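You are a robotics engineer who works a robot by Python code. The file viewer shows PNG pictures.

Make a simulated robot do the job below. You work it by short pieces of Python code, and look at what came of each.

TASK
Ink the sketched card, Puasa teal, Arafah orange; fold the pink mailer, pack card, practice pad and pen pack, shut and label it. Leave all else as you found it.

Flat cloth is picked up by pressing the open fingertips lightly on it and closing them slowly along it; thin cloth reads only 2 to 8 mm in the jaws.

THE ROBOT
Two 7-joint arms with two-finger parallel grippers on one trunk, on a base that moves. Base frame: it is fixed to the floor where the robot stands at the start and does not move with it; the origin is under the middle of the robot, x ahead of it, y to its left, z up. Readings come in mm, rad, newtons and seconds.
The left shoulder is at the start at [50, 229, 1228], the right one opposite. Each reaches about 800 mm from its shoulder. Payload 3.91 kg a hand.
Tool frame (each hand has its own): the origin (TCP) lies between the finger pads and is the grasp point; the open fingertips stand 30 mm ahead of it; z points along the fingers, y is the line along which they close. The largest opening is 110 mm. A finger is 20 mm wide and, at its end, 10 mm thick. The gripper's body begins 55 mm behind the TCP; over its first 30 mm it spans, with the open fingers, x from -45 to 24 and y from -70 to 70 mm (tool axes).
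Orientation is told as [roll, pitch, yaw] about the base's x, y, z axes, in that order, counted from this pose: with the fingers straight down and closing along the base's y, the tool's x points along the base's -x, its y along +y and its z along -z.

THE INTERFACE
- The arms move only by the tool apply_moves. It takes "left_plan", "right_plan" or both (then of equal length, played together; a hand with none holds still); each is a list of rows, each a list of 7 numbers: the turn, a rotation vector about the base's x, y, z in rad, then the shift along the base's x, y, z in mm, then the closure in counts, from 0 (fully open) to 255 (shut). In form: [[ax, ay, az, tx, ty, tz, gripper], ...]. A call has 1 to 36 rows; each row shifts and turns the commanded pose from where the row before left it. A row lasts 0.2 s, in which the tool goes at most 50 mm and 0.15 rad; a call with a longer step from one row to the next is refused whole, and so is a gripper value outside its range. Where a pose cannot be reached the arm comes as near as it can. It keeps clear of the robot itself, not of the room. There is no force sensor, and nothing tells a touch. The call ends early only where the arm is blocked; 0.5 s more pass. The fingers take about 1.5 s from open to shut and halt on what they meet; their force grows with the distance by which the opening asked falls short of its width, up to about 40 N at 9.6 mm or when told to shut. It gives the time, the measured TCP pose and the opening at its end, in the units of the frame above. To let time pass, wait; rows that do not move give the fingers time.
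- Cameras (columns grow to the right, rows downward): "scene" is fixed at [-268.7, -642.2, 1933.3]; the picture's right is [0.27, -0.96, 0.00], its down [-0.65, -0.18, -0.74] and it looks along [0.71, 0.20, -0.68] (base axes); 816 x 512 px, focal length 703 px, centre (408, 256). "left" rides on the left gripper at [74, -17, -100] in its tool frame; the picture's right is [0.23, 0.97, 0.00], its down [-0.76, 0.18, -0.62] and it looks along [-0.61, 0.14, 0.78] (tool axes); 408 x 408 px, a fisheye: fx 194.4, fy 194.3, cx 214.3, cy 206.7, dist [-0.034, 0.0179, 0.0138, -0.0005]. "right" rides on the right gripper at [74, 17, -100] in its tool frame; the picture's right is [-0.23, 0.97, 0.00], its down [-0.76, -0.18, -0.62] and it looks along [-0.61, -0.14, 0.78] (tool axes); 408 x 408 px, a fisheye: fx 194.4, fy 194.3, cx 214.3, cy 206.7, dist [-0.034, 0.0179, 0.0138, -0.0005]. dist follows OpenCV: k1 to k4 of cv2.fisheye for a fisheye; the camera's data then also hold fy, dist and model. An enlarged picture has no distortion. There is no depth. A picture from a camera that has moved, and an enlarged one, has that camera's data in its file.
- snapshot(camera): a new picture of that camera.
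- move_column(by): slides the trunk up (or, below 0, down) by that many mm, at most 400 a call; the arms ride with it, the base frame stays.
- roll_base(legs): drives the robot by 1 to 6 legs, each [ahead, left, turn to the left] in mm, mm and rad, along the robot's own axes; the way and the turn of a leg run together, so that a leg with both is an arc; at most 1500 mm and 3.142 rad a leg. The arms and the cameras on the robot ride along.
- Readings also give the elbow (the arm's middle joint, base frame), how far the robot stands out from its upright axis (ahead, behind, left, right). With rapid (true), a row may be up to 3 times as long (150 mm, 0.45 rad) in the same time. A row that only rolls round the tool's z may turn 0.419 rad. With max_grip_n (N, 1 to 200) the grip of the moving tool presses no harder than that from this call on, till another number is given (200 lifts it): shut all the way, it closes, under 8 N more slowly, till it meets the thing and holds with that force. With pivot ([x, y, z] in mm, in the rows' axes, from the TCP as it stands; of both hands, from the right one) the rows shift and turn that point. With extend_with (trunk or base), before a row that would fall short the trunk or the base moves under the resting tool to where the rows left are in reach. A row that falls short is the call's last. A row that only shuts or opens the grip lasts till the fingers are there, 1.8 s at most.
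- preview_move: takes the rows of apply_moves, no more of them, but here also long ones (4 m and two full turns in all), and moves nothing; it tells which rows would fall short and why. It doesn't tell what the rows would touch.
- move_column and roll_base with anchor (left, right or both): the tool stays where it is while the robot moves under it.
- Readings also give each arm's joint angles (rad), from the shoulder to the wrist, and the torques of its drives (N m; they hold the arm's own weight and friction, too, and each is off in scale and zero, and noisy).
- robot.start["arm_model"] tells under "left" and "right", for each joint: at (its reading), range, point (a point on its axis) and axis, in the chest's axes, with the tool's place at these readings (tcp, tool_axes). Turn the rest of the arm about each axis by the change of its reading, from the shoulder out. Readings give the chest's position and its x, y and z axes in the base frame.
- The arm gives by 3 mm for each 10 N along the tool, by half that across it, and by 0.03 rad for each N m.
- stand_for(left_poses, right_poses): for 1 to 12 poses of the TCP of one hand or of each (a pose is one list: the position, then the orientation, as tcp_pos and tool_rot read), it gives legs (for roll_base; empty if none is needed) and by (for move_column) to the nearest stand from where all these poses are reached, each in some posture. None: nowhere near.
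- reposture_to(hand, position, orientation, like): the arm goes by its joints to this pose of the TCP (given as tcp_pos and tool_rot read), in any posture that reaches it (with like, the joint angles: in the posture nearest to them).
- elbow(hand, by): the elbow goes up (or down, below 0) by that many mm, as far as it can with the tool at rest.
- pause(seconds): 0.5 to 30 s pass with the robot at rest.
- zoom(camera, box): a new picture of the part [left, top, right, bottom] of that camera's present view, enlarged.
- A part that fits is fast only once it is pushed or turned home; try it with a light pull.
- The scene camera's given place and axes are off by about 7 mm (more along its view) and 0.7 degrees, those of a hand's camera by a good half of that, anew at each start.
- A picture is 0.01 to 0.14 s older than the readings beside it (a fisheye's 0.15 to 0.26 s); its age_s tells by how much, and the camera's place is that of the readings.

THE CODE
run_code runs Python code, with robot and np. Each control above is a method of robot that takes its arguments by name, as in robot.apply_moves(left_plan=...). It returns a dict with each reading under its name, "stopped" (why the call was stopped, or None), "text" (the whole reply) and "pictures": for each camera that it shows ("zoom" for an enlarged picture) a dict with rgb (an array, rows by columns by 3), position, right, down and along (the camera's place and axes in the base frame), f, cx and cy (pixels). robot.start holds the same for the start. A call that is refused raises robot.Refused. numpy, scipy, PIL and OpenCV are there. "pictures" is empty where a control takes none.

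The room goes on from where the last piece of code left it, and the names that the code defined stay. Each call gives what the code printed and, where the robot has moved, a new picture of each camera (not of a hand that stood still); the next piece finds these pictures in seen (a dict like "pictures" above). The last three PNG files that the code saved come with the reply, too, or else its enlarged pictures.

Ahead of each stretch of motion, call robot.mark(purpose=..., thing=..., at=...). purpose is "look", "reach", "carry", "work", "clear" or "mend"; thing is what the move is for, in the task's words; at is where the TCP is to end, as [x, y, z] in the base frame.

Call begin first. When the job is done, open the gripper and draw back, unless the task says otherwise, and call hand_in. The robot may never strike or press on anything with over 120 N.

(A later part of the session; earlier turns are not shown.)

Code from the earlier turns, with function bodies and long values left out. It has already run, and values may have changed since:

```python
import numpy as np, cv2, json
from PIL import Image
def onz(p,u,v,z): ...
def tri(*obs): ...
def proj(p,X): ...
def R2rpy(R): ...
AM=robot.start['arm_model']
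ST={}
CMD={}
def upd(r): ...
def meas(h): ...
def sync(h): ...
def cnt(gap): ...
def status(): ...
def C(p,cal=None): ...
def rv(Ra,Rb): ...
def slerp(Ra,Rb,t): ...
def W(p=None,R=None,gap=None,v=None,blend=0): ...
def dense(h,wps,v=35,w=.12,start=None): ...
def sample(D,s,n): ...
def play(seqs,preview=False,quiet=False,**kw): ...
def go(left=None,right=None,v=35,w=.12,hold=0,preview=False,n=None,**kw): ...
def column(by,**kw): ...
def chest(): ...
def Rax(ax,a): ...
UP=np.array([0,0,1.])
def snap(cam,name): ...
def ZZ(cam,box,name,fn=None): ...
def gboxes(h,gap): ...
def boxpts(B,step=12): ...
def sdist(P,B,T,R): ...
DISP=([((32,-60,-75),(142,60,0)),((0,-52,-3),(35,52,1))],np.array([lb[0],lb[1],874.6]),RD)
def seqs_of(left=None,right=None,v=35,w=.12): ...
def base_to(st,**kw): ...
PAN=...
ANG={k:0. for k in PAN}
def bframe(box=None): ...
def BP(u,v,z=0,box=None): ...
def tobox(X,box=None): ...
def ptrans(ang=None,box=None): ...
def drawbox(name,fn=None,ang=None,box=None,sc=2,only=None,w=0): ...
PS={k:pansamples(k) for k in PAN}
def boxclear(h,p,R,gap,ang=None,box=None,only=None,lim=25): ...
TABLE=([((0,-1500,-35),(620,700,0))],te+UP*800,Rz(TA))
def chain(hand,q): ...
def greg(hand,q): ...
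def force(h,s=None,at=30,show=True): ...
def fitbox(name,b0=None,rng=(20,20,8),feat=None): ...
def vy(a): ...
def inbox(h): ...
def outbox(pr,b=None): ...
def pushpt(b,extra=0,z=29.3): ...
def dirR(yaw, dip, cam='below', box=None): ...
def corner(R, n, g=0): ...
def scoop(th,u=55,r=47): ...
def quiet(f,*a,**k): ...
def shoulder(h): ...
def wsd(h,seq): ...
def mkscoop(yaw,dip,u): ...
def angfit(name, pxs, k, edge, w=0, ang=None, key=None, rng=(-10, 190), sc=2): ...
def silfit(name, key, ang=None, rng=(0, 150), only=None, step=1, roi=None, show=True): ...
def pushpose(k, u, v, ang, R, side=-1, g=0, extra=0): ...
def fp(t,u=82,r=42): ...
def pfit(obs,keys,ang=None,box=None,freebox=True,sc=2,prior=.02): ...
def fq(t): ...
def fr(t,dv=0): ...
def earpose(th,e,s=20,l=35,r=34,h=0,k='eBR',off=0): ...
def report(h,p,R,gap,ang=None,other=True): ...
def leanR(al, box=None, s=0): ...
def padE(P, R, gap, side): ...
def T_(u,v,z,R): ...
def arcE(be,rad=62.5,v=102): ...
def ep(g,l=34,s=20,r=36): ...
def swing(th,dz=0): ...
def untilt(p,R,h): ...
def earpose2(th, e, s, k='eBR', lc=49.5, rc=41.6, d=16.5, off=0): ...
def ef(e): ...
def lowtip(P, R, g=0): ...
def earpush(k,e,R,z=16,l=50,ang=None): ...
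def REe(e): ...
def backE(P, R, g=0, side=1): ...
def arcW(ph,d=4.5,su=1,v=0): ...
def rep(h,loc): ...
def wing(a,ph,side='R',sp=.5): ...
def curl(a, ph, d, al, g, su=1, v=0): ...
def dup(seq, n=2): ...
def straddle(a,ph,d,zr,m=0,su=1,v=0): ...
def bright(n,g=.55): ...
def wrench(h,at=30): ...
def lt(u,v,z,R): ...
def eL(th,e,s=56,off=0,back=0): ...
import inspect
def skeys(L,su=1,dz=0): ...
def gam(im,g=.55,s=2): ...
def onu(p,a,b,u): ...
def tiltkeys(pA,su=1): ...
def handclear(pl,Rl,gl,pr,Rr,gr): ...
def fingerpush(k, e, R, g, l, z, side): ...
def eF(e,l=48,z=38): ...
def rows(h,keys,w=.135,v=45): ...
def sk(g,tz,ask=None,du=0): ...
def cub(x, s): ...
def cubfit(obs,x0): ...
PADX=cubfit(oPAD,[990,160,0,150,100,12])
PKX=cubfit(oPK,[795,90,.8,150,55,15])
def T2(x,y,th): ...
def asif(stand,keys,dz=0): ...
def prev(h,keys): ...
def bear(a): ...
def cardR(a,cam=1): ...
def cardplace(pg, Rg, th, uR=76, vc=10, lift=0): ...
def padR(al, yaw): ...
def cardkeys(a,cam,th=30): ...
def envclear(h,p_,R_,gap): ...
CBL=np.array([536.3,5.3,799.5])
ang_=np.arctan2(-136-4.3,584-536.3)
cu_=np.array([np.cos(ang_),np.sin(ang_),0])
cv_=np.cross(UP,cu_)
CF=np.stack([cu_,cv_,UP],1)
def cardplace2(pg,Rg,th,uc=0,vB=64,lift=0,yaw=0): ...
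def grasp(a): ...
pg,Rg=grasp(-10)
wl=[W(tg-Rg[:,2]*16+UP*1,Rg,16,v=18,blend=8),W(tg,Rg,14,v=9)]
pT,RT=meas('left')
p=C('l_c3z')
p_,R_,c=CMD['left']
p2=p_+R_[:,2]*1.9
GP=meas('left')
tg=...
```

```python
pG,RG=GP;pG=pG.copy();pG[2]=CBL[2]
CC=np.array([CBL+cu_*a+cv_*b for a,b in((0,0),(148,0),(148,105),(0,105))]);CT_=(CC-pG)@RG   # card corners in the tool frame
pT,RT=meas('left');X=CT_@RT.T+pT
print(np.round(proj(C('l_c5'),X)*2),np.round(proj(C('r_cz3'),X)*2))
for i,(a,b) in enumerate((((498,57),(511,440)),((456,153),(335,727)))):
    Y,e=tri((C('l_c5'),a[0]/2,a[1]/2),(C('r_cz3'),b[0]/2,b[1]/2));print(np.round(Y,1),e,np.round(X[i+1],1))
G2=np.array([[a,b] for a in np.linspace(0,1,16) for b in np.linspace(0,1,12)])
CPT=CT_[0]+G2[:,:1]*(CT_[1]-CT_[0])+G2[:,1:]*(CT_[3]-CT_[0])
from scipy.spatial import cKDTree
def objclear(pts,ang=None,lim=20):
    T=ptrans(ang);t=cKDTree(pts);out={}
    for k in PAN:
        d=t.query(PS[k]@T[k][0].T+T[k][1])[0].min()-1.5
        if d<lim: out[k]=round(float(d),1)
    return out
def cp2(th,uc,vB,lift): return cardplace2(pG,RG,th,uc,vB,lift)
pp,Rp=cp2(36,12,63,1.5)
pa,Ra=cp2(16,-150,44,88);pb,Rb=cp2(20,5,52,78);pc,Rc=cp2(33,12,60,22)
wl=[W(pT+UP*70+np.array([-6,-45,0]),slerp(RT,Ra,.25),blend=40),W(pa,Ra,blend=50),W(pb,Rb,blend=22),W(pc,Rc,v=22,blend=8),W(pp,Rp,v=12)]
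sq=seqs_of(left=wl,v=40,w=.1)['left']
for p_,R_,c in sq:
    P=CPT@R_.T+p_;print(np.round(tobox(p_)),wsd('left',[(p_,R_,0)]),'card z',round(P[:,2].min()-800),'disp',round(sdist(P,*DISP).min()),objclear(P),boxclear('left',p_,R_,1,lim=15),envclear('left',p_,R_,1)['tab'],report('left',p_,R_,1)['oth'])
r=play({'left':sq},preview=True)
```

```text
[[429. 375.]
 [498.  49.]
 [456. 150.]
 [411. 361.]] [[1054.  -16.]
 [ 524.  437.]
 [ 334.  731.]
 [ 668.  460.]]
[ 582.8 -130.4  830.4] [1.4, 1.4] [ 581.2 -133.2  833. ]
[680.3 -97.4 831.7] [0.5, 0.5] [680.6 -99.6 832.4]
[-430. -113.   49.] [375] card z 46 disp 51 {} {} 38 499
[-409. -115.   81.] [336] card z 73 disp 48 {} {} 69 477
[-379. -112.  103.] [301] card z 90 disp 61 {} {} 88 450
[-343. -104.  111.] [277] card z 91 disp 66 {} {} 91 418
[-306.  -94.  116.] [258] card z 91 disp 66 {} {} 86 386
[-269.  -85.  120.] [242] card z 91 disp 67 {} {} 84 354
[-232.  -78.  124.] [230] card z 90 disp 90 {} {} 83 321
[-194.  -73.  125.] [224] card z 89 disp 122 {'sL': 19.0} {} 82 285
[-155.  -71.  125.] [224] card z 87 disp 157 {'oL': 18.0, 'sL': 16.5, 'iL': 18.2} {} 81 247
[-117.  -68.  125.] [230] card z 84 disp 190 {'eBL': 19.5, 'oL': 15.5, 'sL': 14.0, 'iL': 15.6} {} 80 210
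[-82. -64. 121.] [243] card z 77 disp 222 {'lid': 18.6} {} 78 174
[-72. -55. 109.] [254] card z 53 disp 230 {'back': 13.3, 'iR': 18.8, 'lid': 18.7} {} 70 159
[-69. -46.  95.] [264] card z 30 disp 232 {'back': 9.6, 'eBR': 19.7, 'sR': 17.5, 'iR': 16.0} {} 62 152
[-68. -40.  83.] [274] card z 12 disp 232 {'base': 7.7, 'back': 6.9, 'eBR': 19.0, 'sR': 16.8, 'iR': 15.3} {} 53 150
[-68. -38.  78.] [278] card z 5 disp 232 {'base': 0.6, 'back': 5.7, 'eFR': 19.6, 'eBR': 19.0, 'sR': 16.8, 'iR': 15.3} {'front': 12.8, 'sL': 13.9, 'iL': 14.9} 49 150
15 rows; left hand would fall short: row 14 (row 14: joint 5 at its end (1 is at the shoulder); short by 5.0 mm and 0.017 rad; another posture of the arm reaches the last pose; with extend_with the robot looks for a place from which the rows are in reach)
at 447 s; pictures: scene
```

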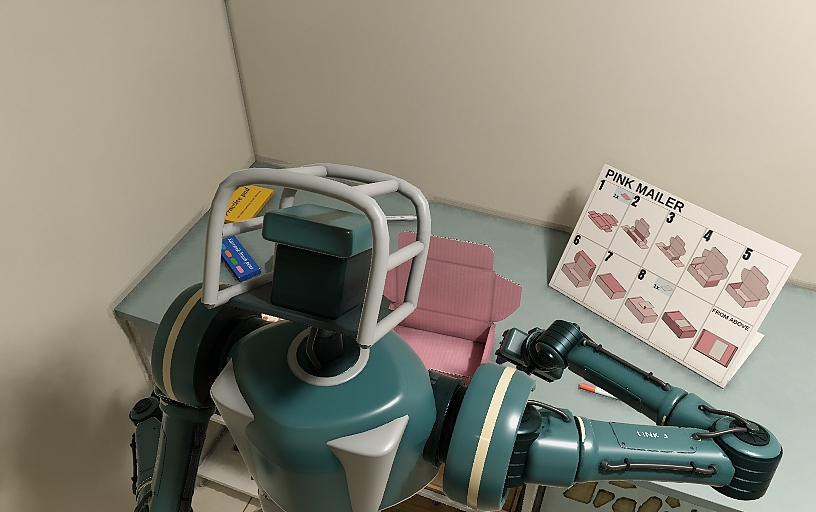

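```python
def armfk(h,q):
    P,A_,Ts,t=chain(h,q);R_=Ts[-1][:3,:3]@np.array(AM[h]['tool_axes']).T;return P*1000,A_,t*1000,R_
def ik(h,p_,R_,q0,elb=None,we=.3,ch=None,it=60):
    c_,Ac=ch or chest();pt=Ac.T@(p_-c_);Rt=Ac.T@R_;q=np.array(q0,float);e_=None if elb is None else Ac.T@(elb-c_)
    for i in range(it):
        P,A_,t,Rc=armfk(h,q);J=np.r_[np.cross(A_,t-P).T,A_.T*200];err=np.r_[pt-t,rv(Rc,Rt)*200]
        Jp=np.linalg.pinv(J,rcond=1e-4);dq=Jp@err
        if e_ is not None:
            Je=np.cross(A_,P[3]-P).T;Je[:,3:]=0;N=np.eye(7)-Jp@J;dq=dq+np.linalg.pinv(Je@N,rcond=1e-3)@(e_-P[3]-Je@dq)*we
        q+=dq/max(1,abs(dq).max()/.3)
        if abs(dq).max()<1e-4: break
    P,A_,t,Rc=armfk(h,q);return q,c_+Ac@P[3],np.linalg.norm(pt-t)
qn=np.array(ST['left_joint angles']);print(qn,ST['left_elbow'])
for E in ([150,-60,930],[230,40,960],[300,90,1000],[400,110,1050]):
    q=qn.copy();print('elbow aim',E)
    for k in (0,3,6,9,11,14):
        q,e_,er=ik('left',sq[k][0],sq[k][1],q,np.array(E,float));print('  ',k,np.round(q,2),np.round(e_),round(er,1))
```

```text
[-0.663 -0.024  0.759  1.861  2.201 -0.843 -0.291] [99.9, -145.5, 914.9]
elbow aim [150, -60, 930]
   0 [-0.84  0.13  0.61  1.95  2.47 -0.66 -0.44] [ 70. -93. 950.] 0.0
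   3 [-0.92  0.12  0.54  2.33  1.91 -0.53  0.16] [ 52. -97. 968.] 0.0
   6 [-0.81  0.29  0.19  2.5   0.99 -0.45  1.03] [ 89. -56. 949.] 0.0
   9 [-0.53  0.32 -0.37  2.5  -0.05 -0.61  1.86] [158. -62. 901.] 0.0
   11 [-0.35  0.23 -0.52  2.42 -0.14 -0.84  1.95] [199. -97. 875.] 0.0
   14 [-0.26  0.2  -0.48  2.33  0.01 -0.98  1.95] [ 225. -109.  867.] 0.0
elbow aim [230, 40, 960]
   0 [-1.15  0.79  0.23  1.95  3.94 -0.71 -1.64] [ 114.   73. 1061.] 0.0
   3 [-1.23  0.71  0.35  2.33  3.95 -0.3  -1.68] [  92.   61. 1072.] 0.0
   6 [-0.87  0.81  0.02  2.5   2.63  0.26 -0.4 ] [ 153.   73. 1015.] 0.0
   9 [-0.27  0.71 -0.66  2.5   2.66  0.74 -0.57] [249.  30. 929.] 0.0
   11 [-0.07  0.56 -0.81  2.42  2.81  0.94 -0.65] [290. -15. 896.] 0.0
   14 [-0.    0.53 -0.77  2.33  3.03  1.   -0.68] [308. -24. 893.] 0.0
elbow aim [300, 90, 1000]
   0 [-1.08  1.44 -0.33  1.95  4.58 -1.32 -1.98] [ 278.  141. 1128.] 0.0
   3 [ 1.45  1.84 -2.69  2.33  4.62 -0.9  -2.15] [ 235.  140. 1158.] 0.0
   6 [-0.81  1.22 -0.2   2.5   5.21 -0.57 -2.8 ] [ 243.  128. 1076.] 0.0
   9 [ 0.06  0.92 -1.02  2.5   5.64 -0.91 -3.35] [325.  65. 966.] 0.0
   11 [ 0.22  0.73 -1.11  2.42  5.87 -1.05 -3.46] [361.  19. 932.] 0.0
   14 [ 0.28  0.71 -1.07  2.33  6.11 -1.04 -3.48] [375.  12. 932.] 0.0
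elbow aim [400, 110, 1050]
   0 [ 1.4   1.21 -3.13  1.95  4.91 -1.81 -1.96] [ 414.  110. 1128.] 0.0
   3 [ 2.01  1.24 -3.54  2.33  4.85 -1.49 -2.14] [ 401.  118. 1189.] 0.0
   6 [ 1.37  1.42 -2.53  2.5   5.13 -1.   -2.51] [ 364.  131. 1140.] 0.0
   9 [ 0.65  1.   -1.65  2.5   5.58 -1.13 -3.02] [ 415.   71. 1019.] 0.0
   11 [ 0.67  0.81 -1.56  2.42  5.84 -1.19 -3.12] [443.  28. 988.] 0.0
   14 [ 0.7   0.8  -1.51  2.33  6.06 -1.1  -3.11] [450.  25. 991.] 0.0
at 447 s; pictures: none, as the robot has not moved
```

```python
def carry(th1,dz):
    pa,Ra=cp2(th1,-170,46,80);pb,Rb=cp2(max(th1,28),5,54,76);pc,Rc=cp2(34,12,60,22)
    wl=[W(pT+UP*(dz+22)+np.array([0,-70,0]),slerp(RT,Ra,.5),blend=40),W(pa,Ra,blend=50),W(pb,Rb,blend=22),W(pc,Rc,v=22,blend=8),W(pp,Rp,v=12)]
    D_,s_=dense('left',wl,40,.12,start=(pT+UP*dz,RT,255.));return sample(D_,s_,int(np.ceil(s_[-1]))+1)
for dz in (60,85):
  for th1 in (20,30,36):
    sq=carry(th1,dz);print(dz,th1,len(sq),min(wsd('left',[(p_-UP*dz,R_,c) for p_,R_,c in sq])),prev('left',[(p_-UP*dz,R_,c) for p_,R_,c in sq])[:200])
```

```text
60 20 14 261 every row is in reach
60 30 15 244 every row is in reach
60 36 16 235 every row is in reach
85 20 14 283 every row is in reach
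85 30 15 265 every row is in reach
85 36 16 254 every row is in reach
at 447 s; pictures: scene
```

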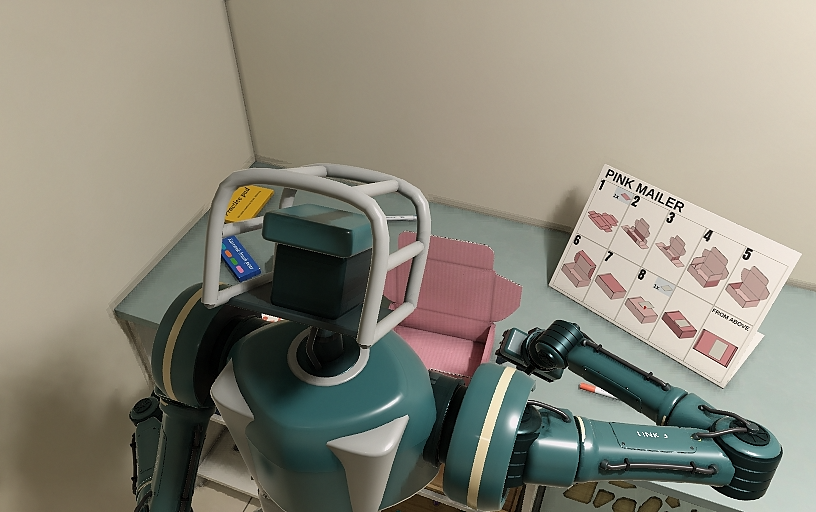

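```python
robot.mark(purpose='carry',thing='card',at=[float(x) for x in pp])
column(70)
pT2,RT2,_=CMD['left'];CMD['left'][2]=255.;CMD['right'][2]=cnt(30)
pa,Ra=cp2(27,-170,46,80);pb,Rb=cp2(29,4,54,76);pc,Rc=cp2(33,12,59,40)
wl=[W(pT2+UP*24+np.array([0,-70,0]),slerp(RT2,Ra,.5),blend=40),W(pa,Ra,blend=50),W(pb,Rb,blend=18),W(pc,Rc,v=22)]
sq=seqs_of(left=wl,v=40,w=.12)['left']
for p_,R_,c in sq:
    P=CPT@R_.T+p_;print(np.round(tobox(p_)),wsd('left',[(p_,R_,0)]),'card z',round(P[:,2].min()-800),'disp',round(sdist(P,*DISP).min()),objclear(P),boxclear('left',p_,R_,1,lim=15))
r=play({'left':sq},preview=True)
```

```text
None
t=448.0 stop=None base=[207.2, -392.1, -0.101] chest_z=1237
 l p=[512.6   4.9 901. ] rpy=[-1.572, 0.002, 1.399] gap=0.1  err=[0. 0. 0.] rerr=[0. 0. 0.] q=[-0.67 -0.02  0.75  1.86  2.21 -0.84 -0.3 ] elbow=[  99. -143.  984.]
 r p=[ 560.4 -602.6  996.5] rpy=[0.456, -0.379, -0.18] gap=29.9  err=[0. 0. 0.] rerr=[0. 0. 0.] q=[ 1.23  1.24 -1.54  2.37  1.08 -0.89  1.22] elbow=[ 315. -919. 1198.]
[-426. -112.  106.] [382] card z 99 disp 49 {} {}
[-399. -112.  115.] [354] card z 95 disp 57 {} {}
[-368. -108.  123.] [325] card z 92 disp 68 {} {}
[-333.  -97.  130.] [301] card z 89 disp 69 {} {}
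[-299.  -84.  134.] [285] card z 86 disp 63 {} {}
[-264.  -72.  138.] [272] card z 84 disp 66 {'oL': 15.7, 'sL': 14.4, 'iL': 17.3} {}
[-229.  -65.  140.] [263] card z 83 disp 90 {'eBL': 18.6, 'oL': 14.5, 'sL': 12.9, 'iL': 14.5} {}
[-192.  -62.  140.] [259] card z 82 disp 122 {'eBL': 17.5, 'oL': 13.7, 'sL': 12.1, 'iL': 13.5} {}
[-155.  -59.  140.] [260] card z 81 disp 155 {'eBL': 16.6, 'oL': 12.6, 'sL': 11.2, 'iL': 13.0} {}
[-118.  -57.  140.] [266] card z 80 disp 188 {'eBL': 15.9, 'oL': 11.8, 'sL': 10.4, 'iL': 11.8, 'lid': 19.6, 'dL': 19.5} {}
[-83. -55. 138.] [278] card z 77 disp 220 {'back': 19.1, 'lid': 17.2} {}
[-71. -48. 121.] [296] card z 55 disp 231 {'back': 12.5, 'sR': 19.4, 'iR': 18.0, 'lid': 16.9} {}
[-68. -45. 111.] [304] card z 44 disp 233 {'back': 10.7, 'eBR': 19.1, 'sR': 16.8, 'iR': 15.3} {}
13 rows; every row is in reach
at 448 s; pictures: scene, right, left
```

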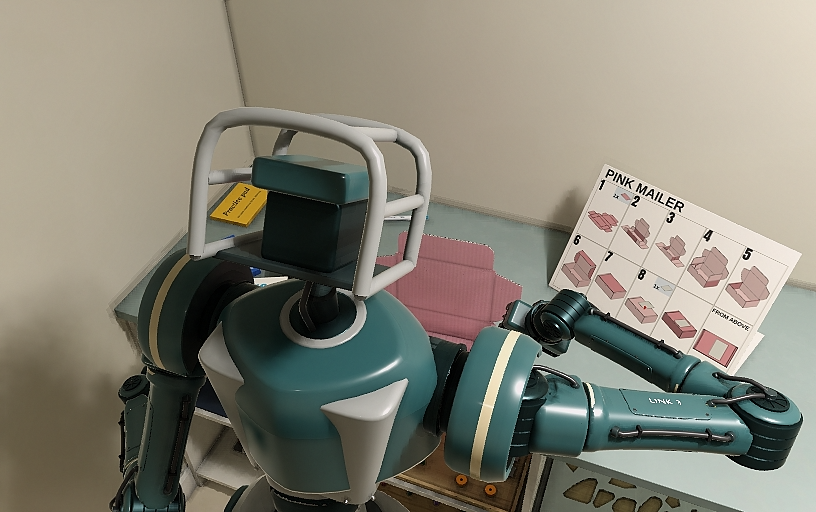

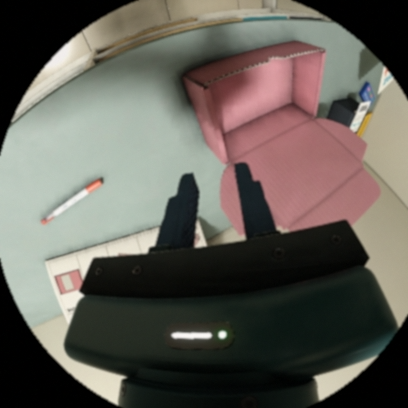

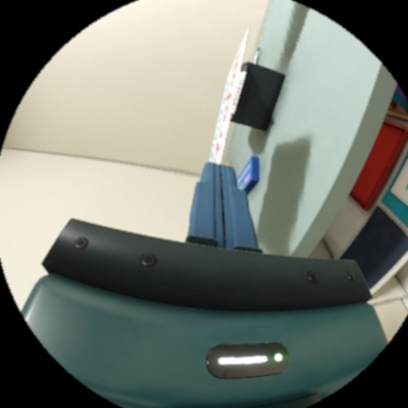

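```python
r=play({'left':sq})
snap('right','r_k1');snap('left','l_k1')
def drawpts(name,X,ang=None,sc=2,col=(255,0,0)):
    im=drawbox(name,None,ang or ANG,sc=sc);p=C(name);X=np.vstack([X,X[:1]]);Q=np.vstack([a+(b-a)*np.linspace(0,1,9)[:,None] for a,b in zip(X,X[1:])])
    cv2.polylines(im,[np.int32((proj(p,Q)*sc-.5)*8)],False,col,1,cv2.LINE_AA,3);return im
pT,RT=meas('left');X=CT_@RT.T+pT
ZZ('right',[175,30,345,180],'z1');Image.fromarray(drawpts('z1',X)).save('a.png');Image.fromarray(drawpts('l_k1',X)).save('b.png')
```

```text
t=451.5 stop=None base=[207.2, -392.1, -0.101] chest_z=1238
 l p=[ 577.3 -368.1  911. ] rpy=[-1.056, 0.267, 1.133] gap=0.1  err=[-0.5 -1.3 -0.3] rerr=[-0.005  0.003 -0.006] q=[ 0.06  0.65 -0.96  2.23  2.81  0.86 -0.4 ] elbow=[323.   4. 981.]
 r p=[ 560.8 -604.1  998. ] rpy=[0.456, -0.379, -0.18] gap=29.9  err=[ 0.4 -1.5  1.5] rerr=[0. 0. 0.] q=[ 1.23  1.24 -1.54  2.37  1.08 -0.89  1.22] elbow=[ 315. -922. 1199.]
at 452 s; pictures: scene, left, a.png, b.png
```

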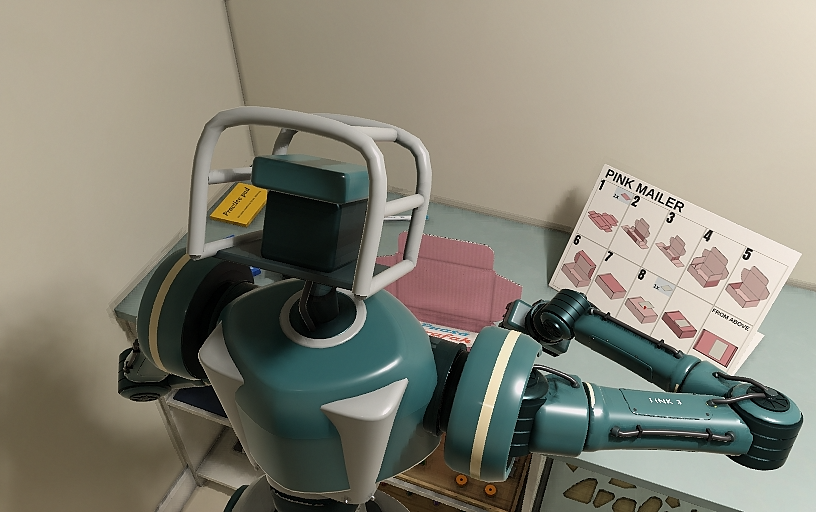

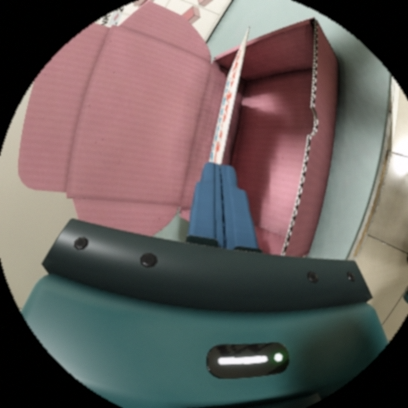

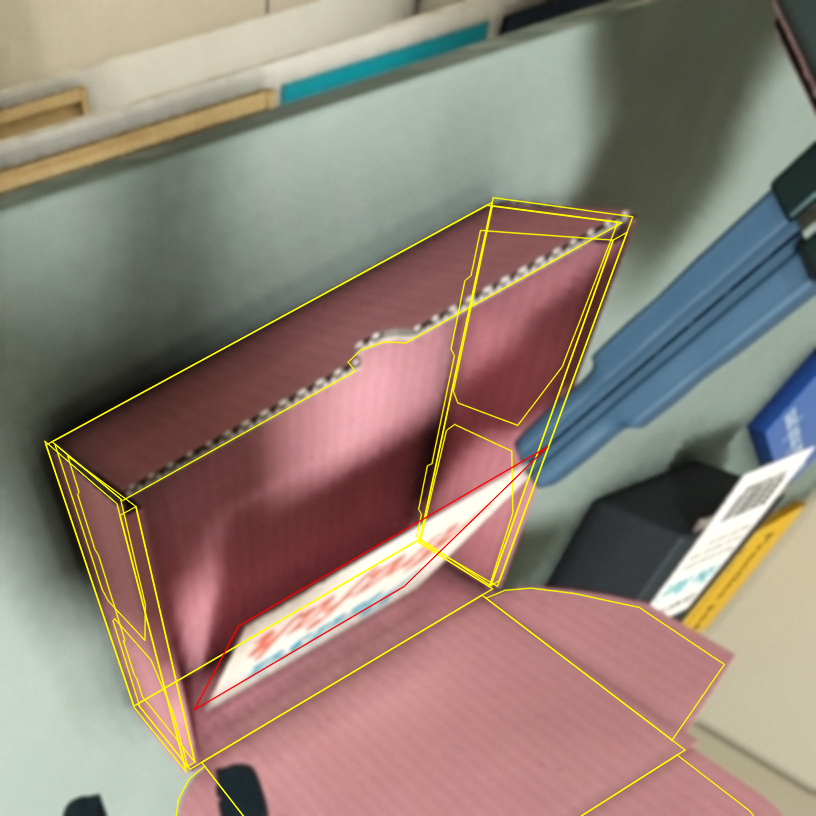

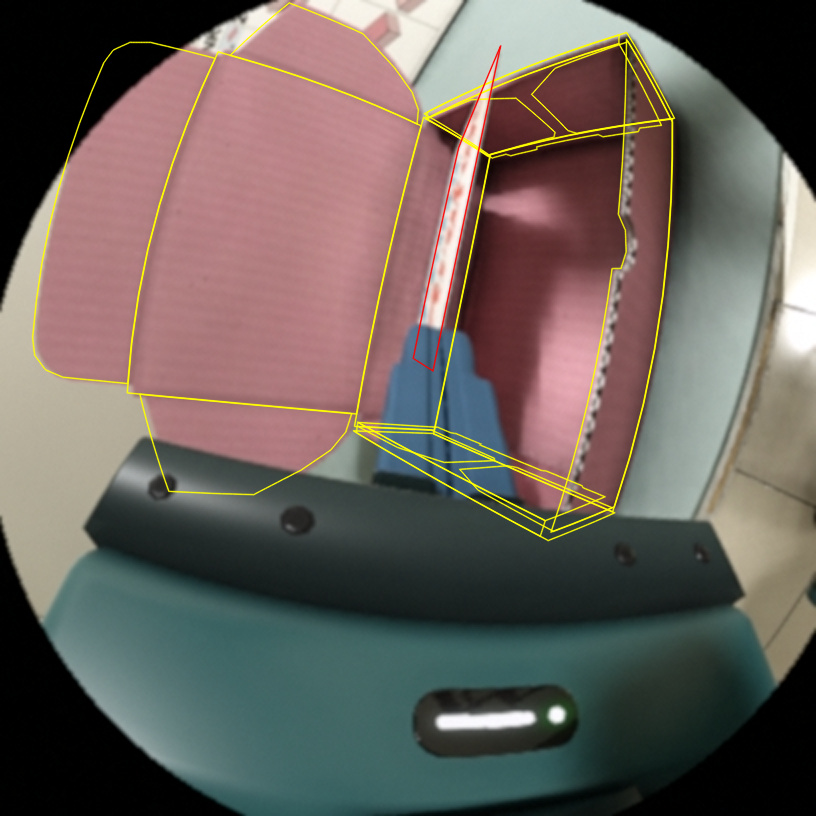

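```python
BOX=[621.3,-435.0,-0.3]
pp,Rp=cp2(35,12,62,1.0)
pm,Rm_=cp2(34.5,12,61,14)
kl=seqs_of(left=[W(pm,Rm_,v=16,blend=4),W(pp,Rp,v=8)],v=16,w=.1)['left']
ko=[(pp,Rp,cnt(9)),(pp-Rp[:,2]*6,Rp,cnt(9)),(pp-Rp[:,2]*18+UP*3,Rp,cnt(9)),(pp-Rp[:,2]*32+UP*10,Rp,cnt(9))]
for p_,R_,c in kl+ko:
    print(np.round(tobox(p_)),wsd('left',[(p_,R_,0)]),boxclear('left',p_,R_,110*(1-c/255),lim=15))
print(objclear(CPT@Rp.T+pp))
r=play({'left':kl+ko},preview=True)
```

```text
[-68. -43. 103.] [311] {}
[-68. -42.  88.] [323] {}
[-68. -41.  80.] [330] {'front': 12.7}
[-68. -40.  76.] [333] {'front': 9.8, 'sL': 12.7, 'iL': 13.5}
[-68. -40.  76.] [333] {'front': 5.3, 'eFL': 14.2, 'oL': 13.3, 'sL': 11.9, 'iL': 11.7}
[-71. -44.  79.] [328] {'front': 5.3, 'sL': 12.4, 'iL': 11.7}
[-77. -53.  88.] [314] {'front': 7.8, 'sL': 13.8, 'iL': 13.4}
[-84. -63. 102.] [296] {'front': 14.0}
{'base': 0.6, 'back': 6.8, 'eFR': 19.2, 'eBR': 19.0, 'sR': 16.8, 'iR': 15.3}
8 rows; every row is in reach
at 452 s; pictures: scene
```

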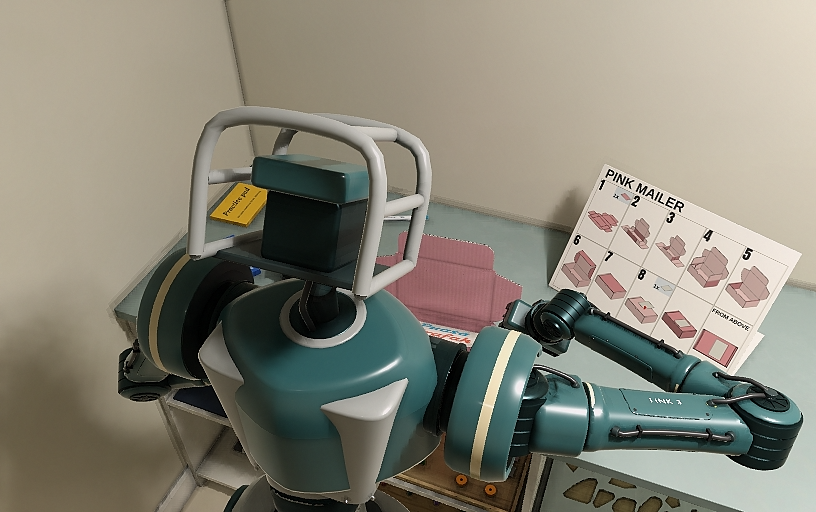

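```python
robot.mark(purpose='carry',thing='card',at=[float(x) for x in pp])
r=play({'left':kl},quiet=True);snap('right','r_k2');print(ST['left_joint angles'],r['stopped'])
robot.mark(purpose='clear',thing='card',at=[float(x) for x in ko[-1][0]])
r=play({'left':ko})
snap('right','r_k3');snap('left','l_k3')
ZZ('right',[175,30,345,180],'z1');Image.fromarray(gam(C('z1')['rgb'],1)).save('a.png');drawbox('l_k3','b.png',ANG)
```

```text
[0.047, 0.637, -0.962, 2.126, 2.796, 0.775, -0.368] None
t=454.2 stop=None base=[207.2, -392.1, -0.101] chest_z=1238
 l p=[ 559.1 -349.8  903. ] rpy=[-1.029, 0.277, 1.143] gap=10.0  err=[0.5 1.3 1.1] rerr=[-0.003 -0.004 -0.001] q=[-0.01  0.71 -0.94  2.27  2.79  0.84 -0.38] elbow=[309.  19. 992.]
 r p=[ 560.9 -604.2  997.8] rpy=[0.456, -0.379, -0.18] gap=29.9  err=[ 0.5 -1.6  1.3] rerr=[0. 0. 0.] q=[ 1.23  1.24 -1.54  2.37  1.08 -0.89  1.22] elbow=[ 316. -923. 1202.]
at 454 s; pictures: scene, left, a.png, b.png
```

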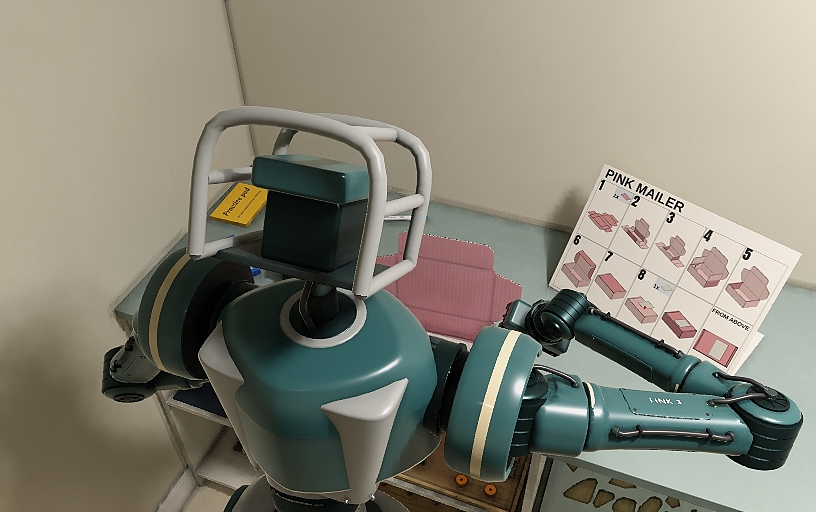

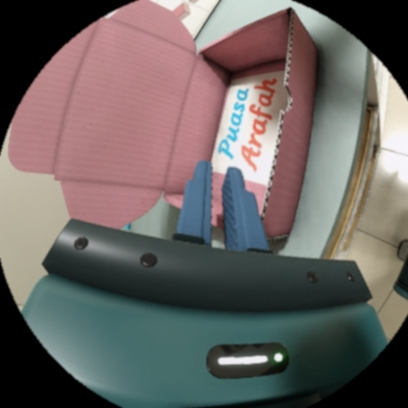

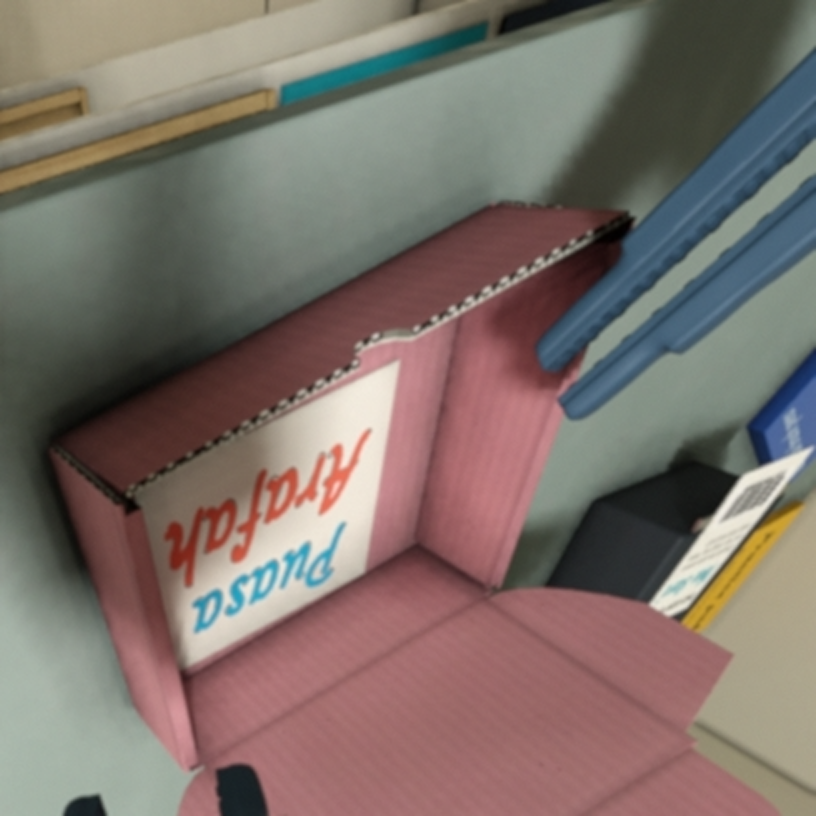

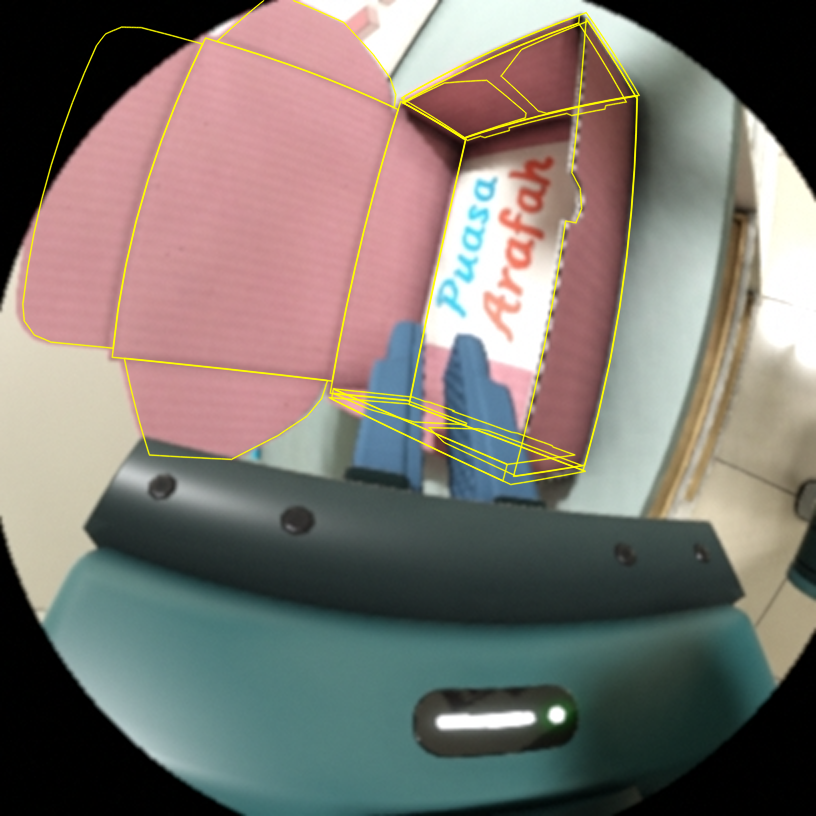

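```python
p=C('s_pad')
for a,b in((2,420),(200,218),(392,8)): print(np.round(onz(p,a,b,800),1))
def chest_at(st,z): return np.array([st[0],st[1],z]),Rax(UP,np.degrees(st[2]))
STB=(229,-180,np.radians(-30))
padyaw=np.degrees(PADX[2])
Rpad=padR(24,padyaw);ptip=np.array([PADX[0],PADX[1],805.])-bear(padyaw)*8;ppad=ptip-30*Rpad[:,2]
ch=chest_at(STB,1238)
qg,eg,er=ik('left',ppad,Rpad,[1.0,.6,-1.3,1.0,1.2,-1,1.3],np.array([560,190,1130.]),ch=ch);print(np.round(qg,2),np.round(eg),er)
ppre=ppad+UP*75-bear(padyaw)*25
qp,ep,er=ik('left',ppre,Rpad,qg,np.array([540,210,1150.]),ch=ch);print(np.round(qp,2),np.round(ep),er)
q0_=np.array(ST['left_joint angles'])
for f in np.linspace(0,1,11):
    P,A_,t,R_=armfk('left',q0_+(qp-q0_)*f);p_=ch[0]+ch[1]@t;R_=ch[1]@R_
    print(round(f,1),np.round(p_),np.round(R_[:,2],2),'elbow',np.round(ch[0]+ch[1]@P[3]),envclear('left',p_,R_,60),boxclear('left',p_,R_,60,lim=60))
```

```text
[890.3 259.2 800. ]
[994.2 247.2 800. ]
[1110.1  238.   800. ]
[ 0.64  1.06 -0.79  0.69  1.38 -0.79 -0.04] [ 614.  166. 1115.] 3.593922741131604e-07
[ 0.31  1.23 -0.37  1.1   1.23 -0.98  0.16] [ 576.  219. 1139.] 1.525921235034022e-06
0.0 [ 567. -288.  903.] [ 0.46 -0.74 -0.5 ] elbow [489. 153. 992.] {'tab': 53, 'disp': 173} {'base': 57.2, 'front': 18.4, 'eFL': 15.8, 'oL': 12.8, 'sL': 14.3, 'iL': 19.3}
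0.1 [ 624. -284.  904.] [ 0.53 -0.76 -0.37] elbow [ 503.  160. 1003.] {'tab': 55, 'disp': 124} {'base': 58.0, 'eFL': 22.8, 'eBL': 24.4, 'oL': 16.4, 'sL': 17.9, 'iL': 22.9, 'lid': 47.2, 'dL': 39.3}
0.2 [ 673. -274.  905.] [ 0.55 -0.79 -0.28] elbow [ 516.  167. 1015.] {'tab': 58, 'disp': 69} {'back': 35.6, 'eBL': 30.1, 'oL': 26.9, 'sL': 28.4, 'iL': 33.4, 'lid': 26.8, 'dL': -0.9}
0.3 [ 717. -258.  903.] [ 0.52 -0.82 -0.23] elbow [ 528.  174. 1028.] {'tab': 52, 'disp': 10} {'back': 56.7, 'eBL': 56.3, 'oL': 54.1, 'sL': 57.5, 'lid': 40.9, 'dL': 3.4}
0.4 [ 758. -233.  897.] [ 0.48 -0.84 -0.26] elbow [ 539.  180. 1042.] {'tab': 47, 'disp': -7} {'dL': 44.1}
0.5 [ 799. -198.  887.] [ 0.45 -0.83 -0.34] elbow [ 549.  187. 1057.] {'tab': 39, 'disp': -26} {}
0.6 [ 840. -150.  876.] [ 0.44 -0.77 -0.47] elbow [ 557.  194. 1073.] {'tab': 29, 'disp': -29} {}
0.7 [879. -86. 869.] [ 0.44 -0.65 -0.61] elbow [ 564.  200. 1089.] {'tab': 24, 'disp': -2} {}
0.8 [914.  -8. 871.] [ 0.45 -0.48 -0.75] elbow [ 570.  207. 1105.] {'tab': 28, 'disp': 16} {}
0.9 [938.  81. 883.] [ 0.45 -0.26 -0.85] elbow [ 574.  213. 1122.] {'tab': 45, 'disp': 99} {}
1.0 [946. 176. 907.] [ 0.41 -0.02 -0.91] elbow [ 576.  219. 1139.] {'tab': 76, 'disp': 185} {}
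at 454 s; pictures: none, as the robot has not moved
```

```python
WALL=([((-1500,0,-800),(600,200,1200))],np.array([994.2,247.2,800.]),Rax(UP,-5.65))
def envclear(h,p_,R_,gap):
    P=boxpts(gboxes(h,gap),8)@R_.T+p_
    return dict(tab=round(sdist(P,*TABLE).min()),disp=round(sdist(P,*DISP).min()),wall=round(sdist(P,*WALL).min()))
ch0=chest()
def ride(p_,R_,st):
    M=T2(*st)@np.linalg.inv(T2(ch0[0][0],ch0[0][1],np.arctan2(ch0[1][1,0],ch0[1][0,0])));return M[:3,:3]@p_+M[:3,3],M[:3,:3]@R_
for tp,yw,E in (((545,-30,935),10,(380,120,1050)),((560,-40,950),0,(380,100,1020))):
    Rt=padR(24,yw);tp=np.array(tp,float)
    qp,ep,er=ik('left',tp,Rt,[.5,.9,-.8,1.8,1.0,-1.2,1.0],np.array(E,float));print('target',np.round(qp,2),np.round(ep),round(er,1),'after base move',np.round(ride(tp,Rt,STB)[0]))
    for f in np.linspace(0,1,11):
        P,A_,t,R_=armfk('left',q0_+(qp-q0_)*f);p_=ch0[0]+ch0[1]@t;R_=ch0[1]@R_
        print(round(f,1),np.round(p_),np.round(R_[:,2],2),'elbow',np.round(ch0[0]+ch0[1]@P[3]),envclear('left',p_,R_,30),boxclear('left',p_,R_,30,lim=30))
```

```text
target [-0.76  1.01  0.43  2.39  0.72 -1.29  0.8 ] [ 209.  108. 1112.] 0.0 after base move [687.   9. 935.]
0.0 [ 557. -350.  903.] [ 0.72 -0.49 -0.5 ] elbow [305.  20. 991.] {'tab': 65, 'disp': 235, 'wall': 499} {'front': 5.5, 'eFL': 17.8, 'oL': 18.5, 'sL': 14.9, 'iL': 14.1}
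0.1 [ 585. -336.  949.] [ 0.8  -0.53 -0.27] elbow [290.  30. 998.] {'tab': 99, 'disp': 225, 'wall': 472} {}
0.2 [ 594. -323.  989.] [ 0.8  -0.59 -0.09] elbow [ 276.   40. 1007.] {'tab': 125, 'disp': 209, 'wall': 446} {}
0.3 [ 589. -314. 1016.] [ 0.74 -0.67  0.02] elbow [ 263.   50. 1017.] {'tab': 148, 'disp': 198, 'wall': 422} {}
0.4 [ 576. -307. 1024.] [ 0.64 -0.77  0.03] elbow [ 251.   60. 1028.] {'tab': 159, 'disp': 192, 'wall': 398} {}
0.5 [ 561. -297. 1015.] [ 0.54 -0.84 -0.08] elbow [ 241.   69. 1040.] {'tab': 153, 'disp': 188, 'wall': 368} {}
0.6 [ 550. -275.  990.] [ 0.46 -0.85 -0.27] elbow [ 232.   78. 1053.] {'tab': 142, 'disp': 181, 'wall': 342} {}
0.7 [ 543. -237.  960.] [ 0.41 -0.76 -0.5 ] elbow [ 224.   86. 1067.] {'tab': 122, 'disp': 178, 'wall': 319} {}
0.8 [ 542. -181.  934.] [ 0.4  -0.56 -0.72] elbow [ 217.   94. 1082.] {'tab': 94, 'disp': 159, 'wall': 303} {}
0.9 [ 544. -109.  923.] [ 0.4  -0.27 -0.87] elbow [ 213.  102. 1097.] {'tab': 86, 'disp': 156, 'wall': 293} {}
1.0 [545. -30. 935.] [ 0.4   0.07 -0.91] elbow [ 209.  108. 1112.] {'tab': 104, 'disp': 164, 'wall': 257} {}
target [-0.53  0.82  0.42  2.37  0.77 -1.47  0.44] [ 214.   73. 1052.] 0.0 after base move [697.  -6. 950.]
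0.0 [ 557. -350.  903.] [ 0.72 -0.49 -0.5 ] elbow [305.  20. 991.] {'tab': 65, 'disp': 235, 'wall': 499} {'front': 5.5, 'eFL': 17.8, 'oL': 18.5, 'sL': 14.9, 'iL': 14.1}
0.1 [ 589. -344.  959.] [ 0.8  -0.55 -0.24] elbow [295.  25. 995.] {'tab': 107, 'disp': 227, 'wall': 476} {}
0.2 [ 601. -337. 1009.] [ 0.79 -0.62 -0.02] elbow [285.  30. 998.] {'tab': 142, 'disp': 210, 'wall': 454} {}
0.3 [ 597. -331. 1043.] [ 0.7  -0.7   0.11] elbow [ 275.   36. 1003.] {'tab': 169, 'disp': 203, 'wall': 433} {}
0.4 [ 586. -326. 1056.] [ 0.59 -0.79  0.12] elbow [ 266.   41. 1008.] {'tab': 176, 'disp': 201, 'wall': 409} {}
0.5 [ 574. -317. 1049.] [ 0.49 -0.87  0.02] elbow [ 257.   47. 1014.] {'tab': 177, 'disp': 198, 'wall': 381} {}
0.6 [ 567. -296. 1025.] [ 0.43 -0.89 -0.17] elbow [ 247.   52. 1020.] {'tab': 169, 'disp': 189, 'wall': 355} {}
0.7 [ 567. -258.  993.] [ 0.42 -0.81 -0.41] elbow [ 238.   58. 1027.] {'tab': 157, 'disp': 174, 'wall': 332} {}
0.8 [ 569. -200.  963.] [ 0.43 -0.62 -0.65] elbow [ 230.   63. 1035.] {'tab': 125, 'disp': 147, 'wall': 314} {}
0.9 [ 569. -125.  947.] [ 0.44 -0.34 -0.83] elbow [ 222.   68. 1043.] {'tab': 110, 'disp': 131, 'wall': 299} {}
1.0 [560. -40. 950.] [ 0.41 -0.   -0.91] elbow [ 214.   73. 1052.] {'tab': 119, 'disp': 156, 'wall': 266} {}
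at 454 s; pictures: none, as the robot has not moved
```

```python
Rt=padR(24,15);tp=np.array([600,-20,945.])
qp,ep,er=ik('left',tp,Rt,[.3,.9,-.8,2.2,1.0,-1.2,1.0],np.array([420,70,1000.]));print(np.round(qp,2),np.round(ep),round(er,1),np.round(ride(tp,Rt,STB)[0]))
ok=True
for f in np.linspace(0,1,21):
    P,A_,t,R_=armfk('left',q0_+(qp-q0_)*f);p_=ch0[0]+ch0[1]@t;R_=ch0[1]@R_
    e=envclear('left',p_,R_,10);b=boxclear('left',p_,R_,10,lim=30)
    if f in(0,.05,.1) or min(e.values())<50 or b: print(round(f,2),np.round(p_),e,b)
    if min(e.values())<40 or (f>0 and b and min(b.values())<12): ok=False
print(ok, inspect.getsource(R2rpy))
if ok:
    robot.mark(purpose='reach',thing='practice pad',at=[float(x) for x in ppad])
    r=upd(robot.reposture_to(hand='left',position=[float(x) for x in tp],orientation=[float(x) for x in R2rpy(Rt)],like=[float(x) for x in qp]));print(r['stopped']);sync('left');status()
```

```text
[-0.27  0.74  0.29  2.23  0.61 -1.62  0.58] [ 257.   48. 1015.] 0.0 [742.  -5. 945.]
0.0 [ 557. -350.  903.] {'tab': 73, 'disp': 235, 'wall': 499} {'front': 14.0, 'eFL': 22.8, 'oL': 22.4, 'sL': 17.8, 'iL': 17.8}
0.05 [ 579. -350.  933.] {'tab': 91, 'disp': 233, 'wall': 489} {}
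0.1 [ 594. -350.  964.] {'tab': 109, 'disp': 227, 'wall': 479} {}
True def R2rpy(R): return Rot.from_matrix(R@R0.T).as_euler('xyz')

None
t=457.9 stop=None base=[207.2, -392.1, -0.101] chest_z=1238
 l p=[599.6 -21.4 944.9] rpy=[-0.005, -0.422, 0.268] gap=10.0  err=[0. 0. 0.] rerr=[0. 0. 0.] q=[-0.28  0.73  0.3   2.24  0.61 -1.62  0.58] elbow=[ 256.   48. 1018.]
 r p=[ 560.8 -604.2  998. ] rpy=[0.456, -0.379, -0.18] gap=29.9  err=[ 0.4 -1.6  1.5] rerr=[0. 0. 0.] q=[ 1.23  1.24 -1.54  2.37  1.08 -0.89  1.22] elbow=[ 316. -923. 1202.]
at 458 s; pictures: scene, left
```

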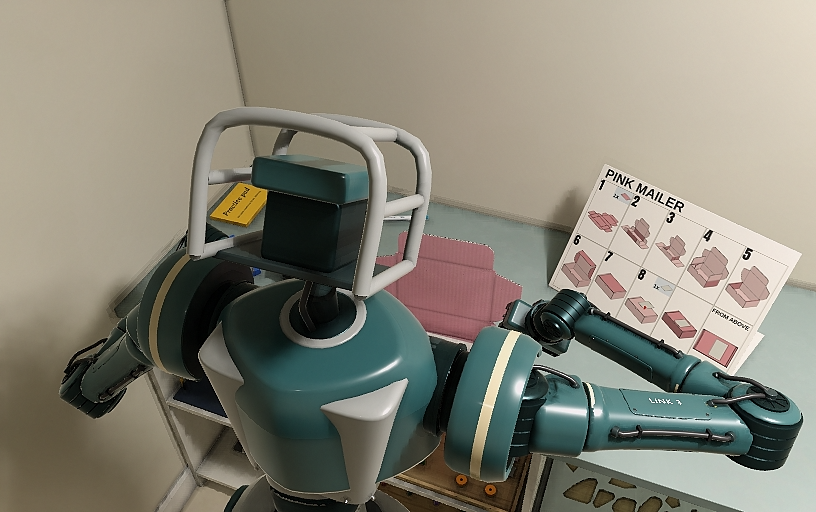

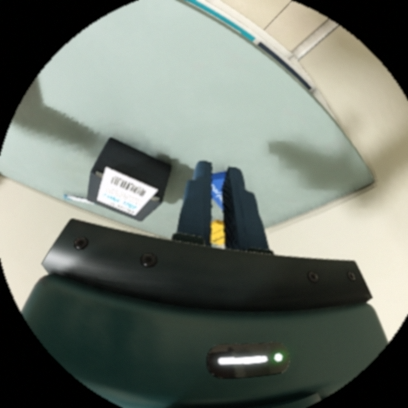

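```python
STB=(228.5,-178,np.radians(-30))
robot.mark(purpose='reach',thing='practice pad',at=[float(x) for x in ppad])
r=base_to(STB);status()
snap('left','l_p1');snap('right','r_p1')
ZZ('scene',[200,170,300,290],'s_it2');Image.fromarray(gam(C('s_it2')['rgb'],1,1)).save('c.png')
def drawcub(name,sc=2):
    im=cv2.resize(C(name)['rgb'],None,fx=sc,fy=sc,interpolation=cv2.INTER_CUBIC)
    for X in(PADX,PKX):
        Y=cub(X,[(1,1,1),(1,-1,1),(-1,-1,1),(-1,1,1),(1,1,1)]);Q=np.vstack([a+(b-a)*np.linspace(0,1,9)[:,None] for a,b in zip(Y,Y[1:])])
        cv2.polylines(im,[np.int32((proj(C(name),Q)*sc-.5)*8)],False,(255,0,0),1,cv2.LINE_AA,3)
    Q=np.array([[x,247.2-.099*(x-994.2),800] for x in np.linspace(700,1120,20)]);cv2.polylines(im,[np.int32((proj(C(name),Q)*sc-.5)*8)],False,(0,255,0),1,cv2.LINE_AA,3)
    return im
Image.fromarray(drawcub('l_p1')).save('a.png');drawbox('r_p1','b.png',ANG)
```

```text
base: None [229.9, -180.0, 1237.9] -30.383046072191156
t=460.2 stop=None base=[228.3, -181.4, -0.528] chest_z=1238
 l p=[741.9  -7.6 944. ] rpy=[-0.006, -0.419, -0.164] gap=10.0  err=[0. 0. 0.] rerr=[0. 0. 0.] q=[-0.28  0.74  0.3   2.24  0.61 -1.62  0.58] elbow=[ 463.  198. 1015.]
 r p=[ 462.2 -520.8  997.9] rpy=[0.456, -0.379, -0.611] gap=29.9  err=[0. 0. 0.] rerr=[0. 0. 0.] q=[ 1.23  1.24 -1.54  2.37  1.08 -0.89  1.22] elbow=[ 108. -708. 1201.]
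at 460 s; pictures: scene, right, left, c.png, a.png, b.png
```

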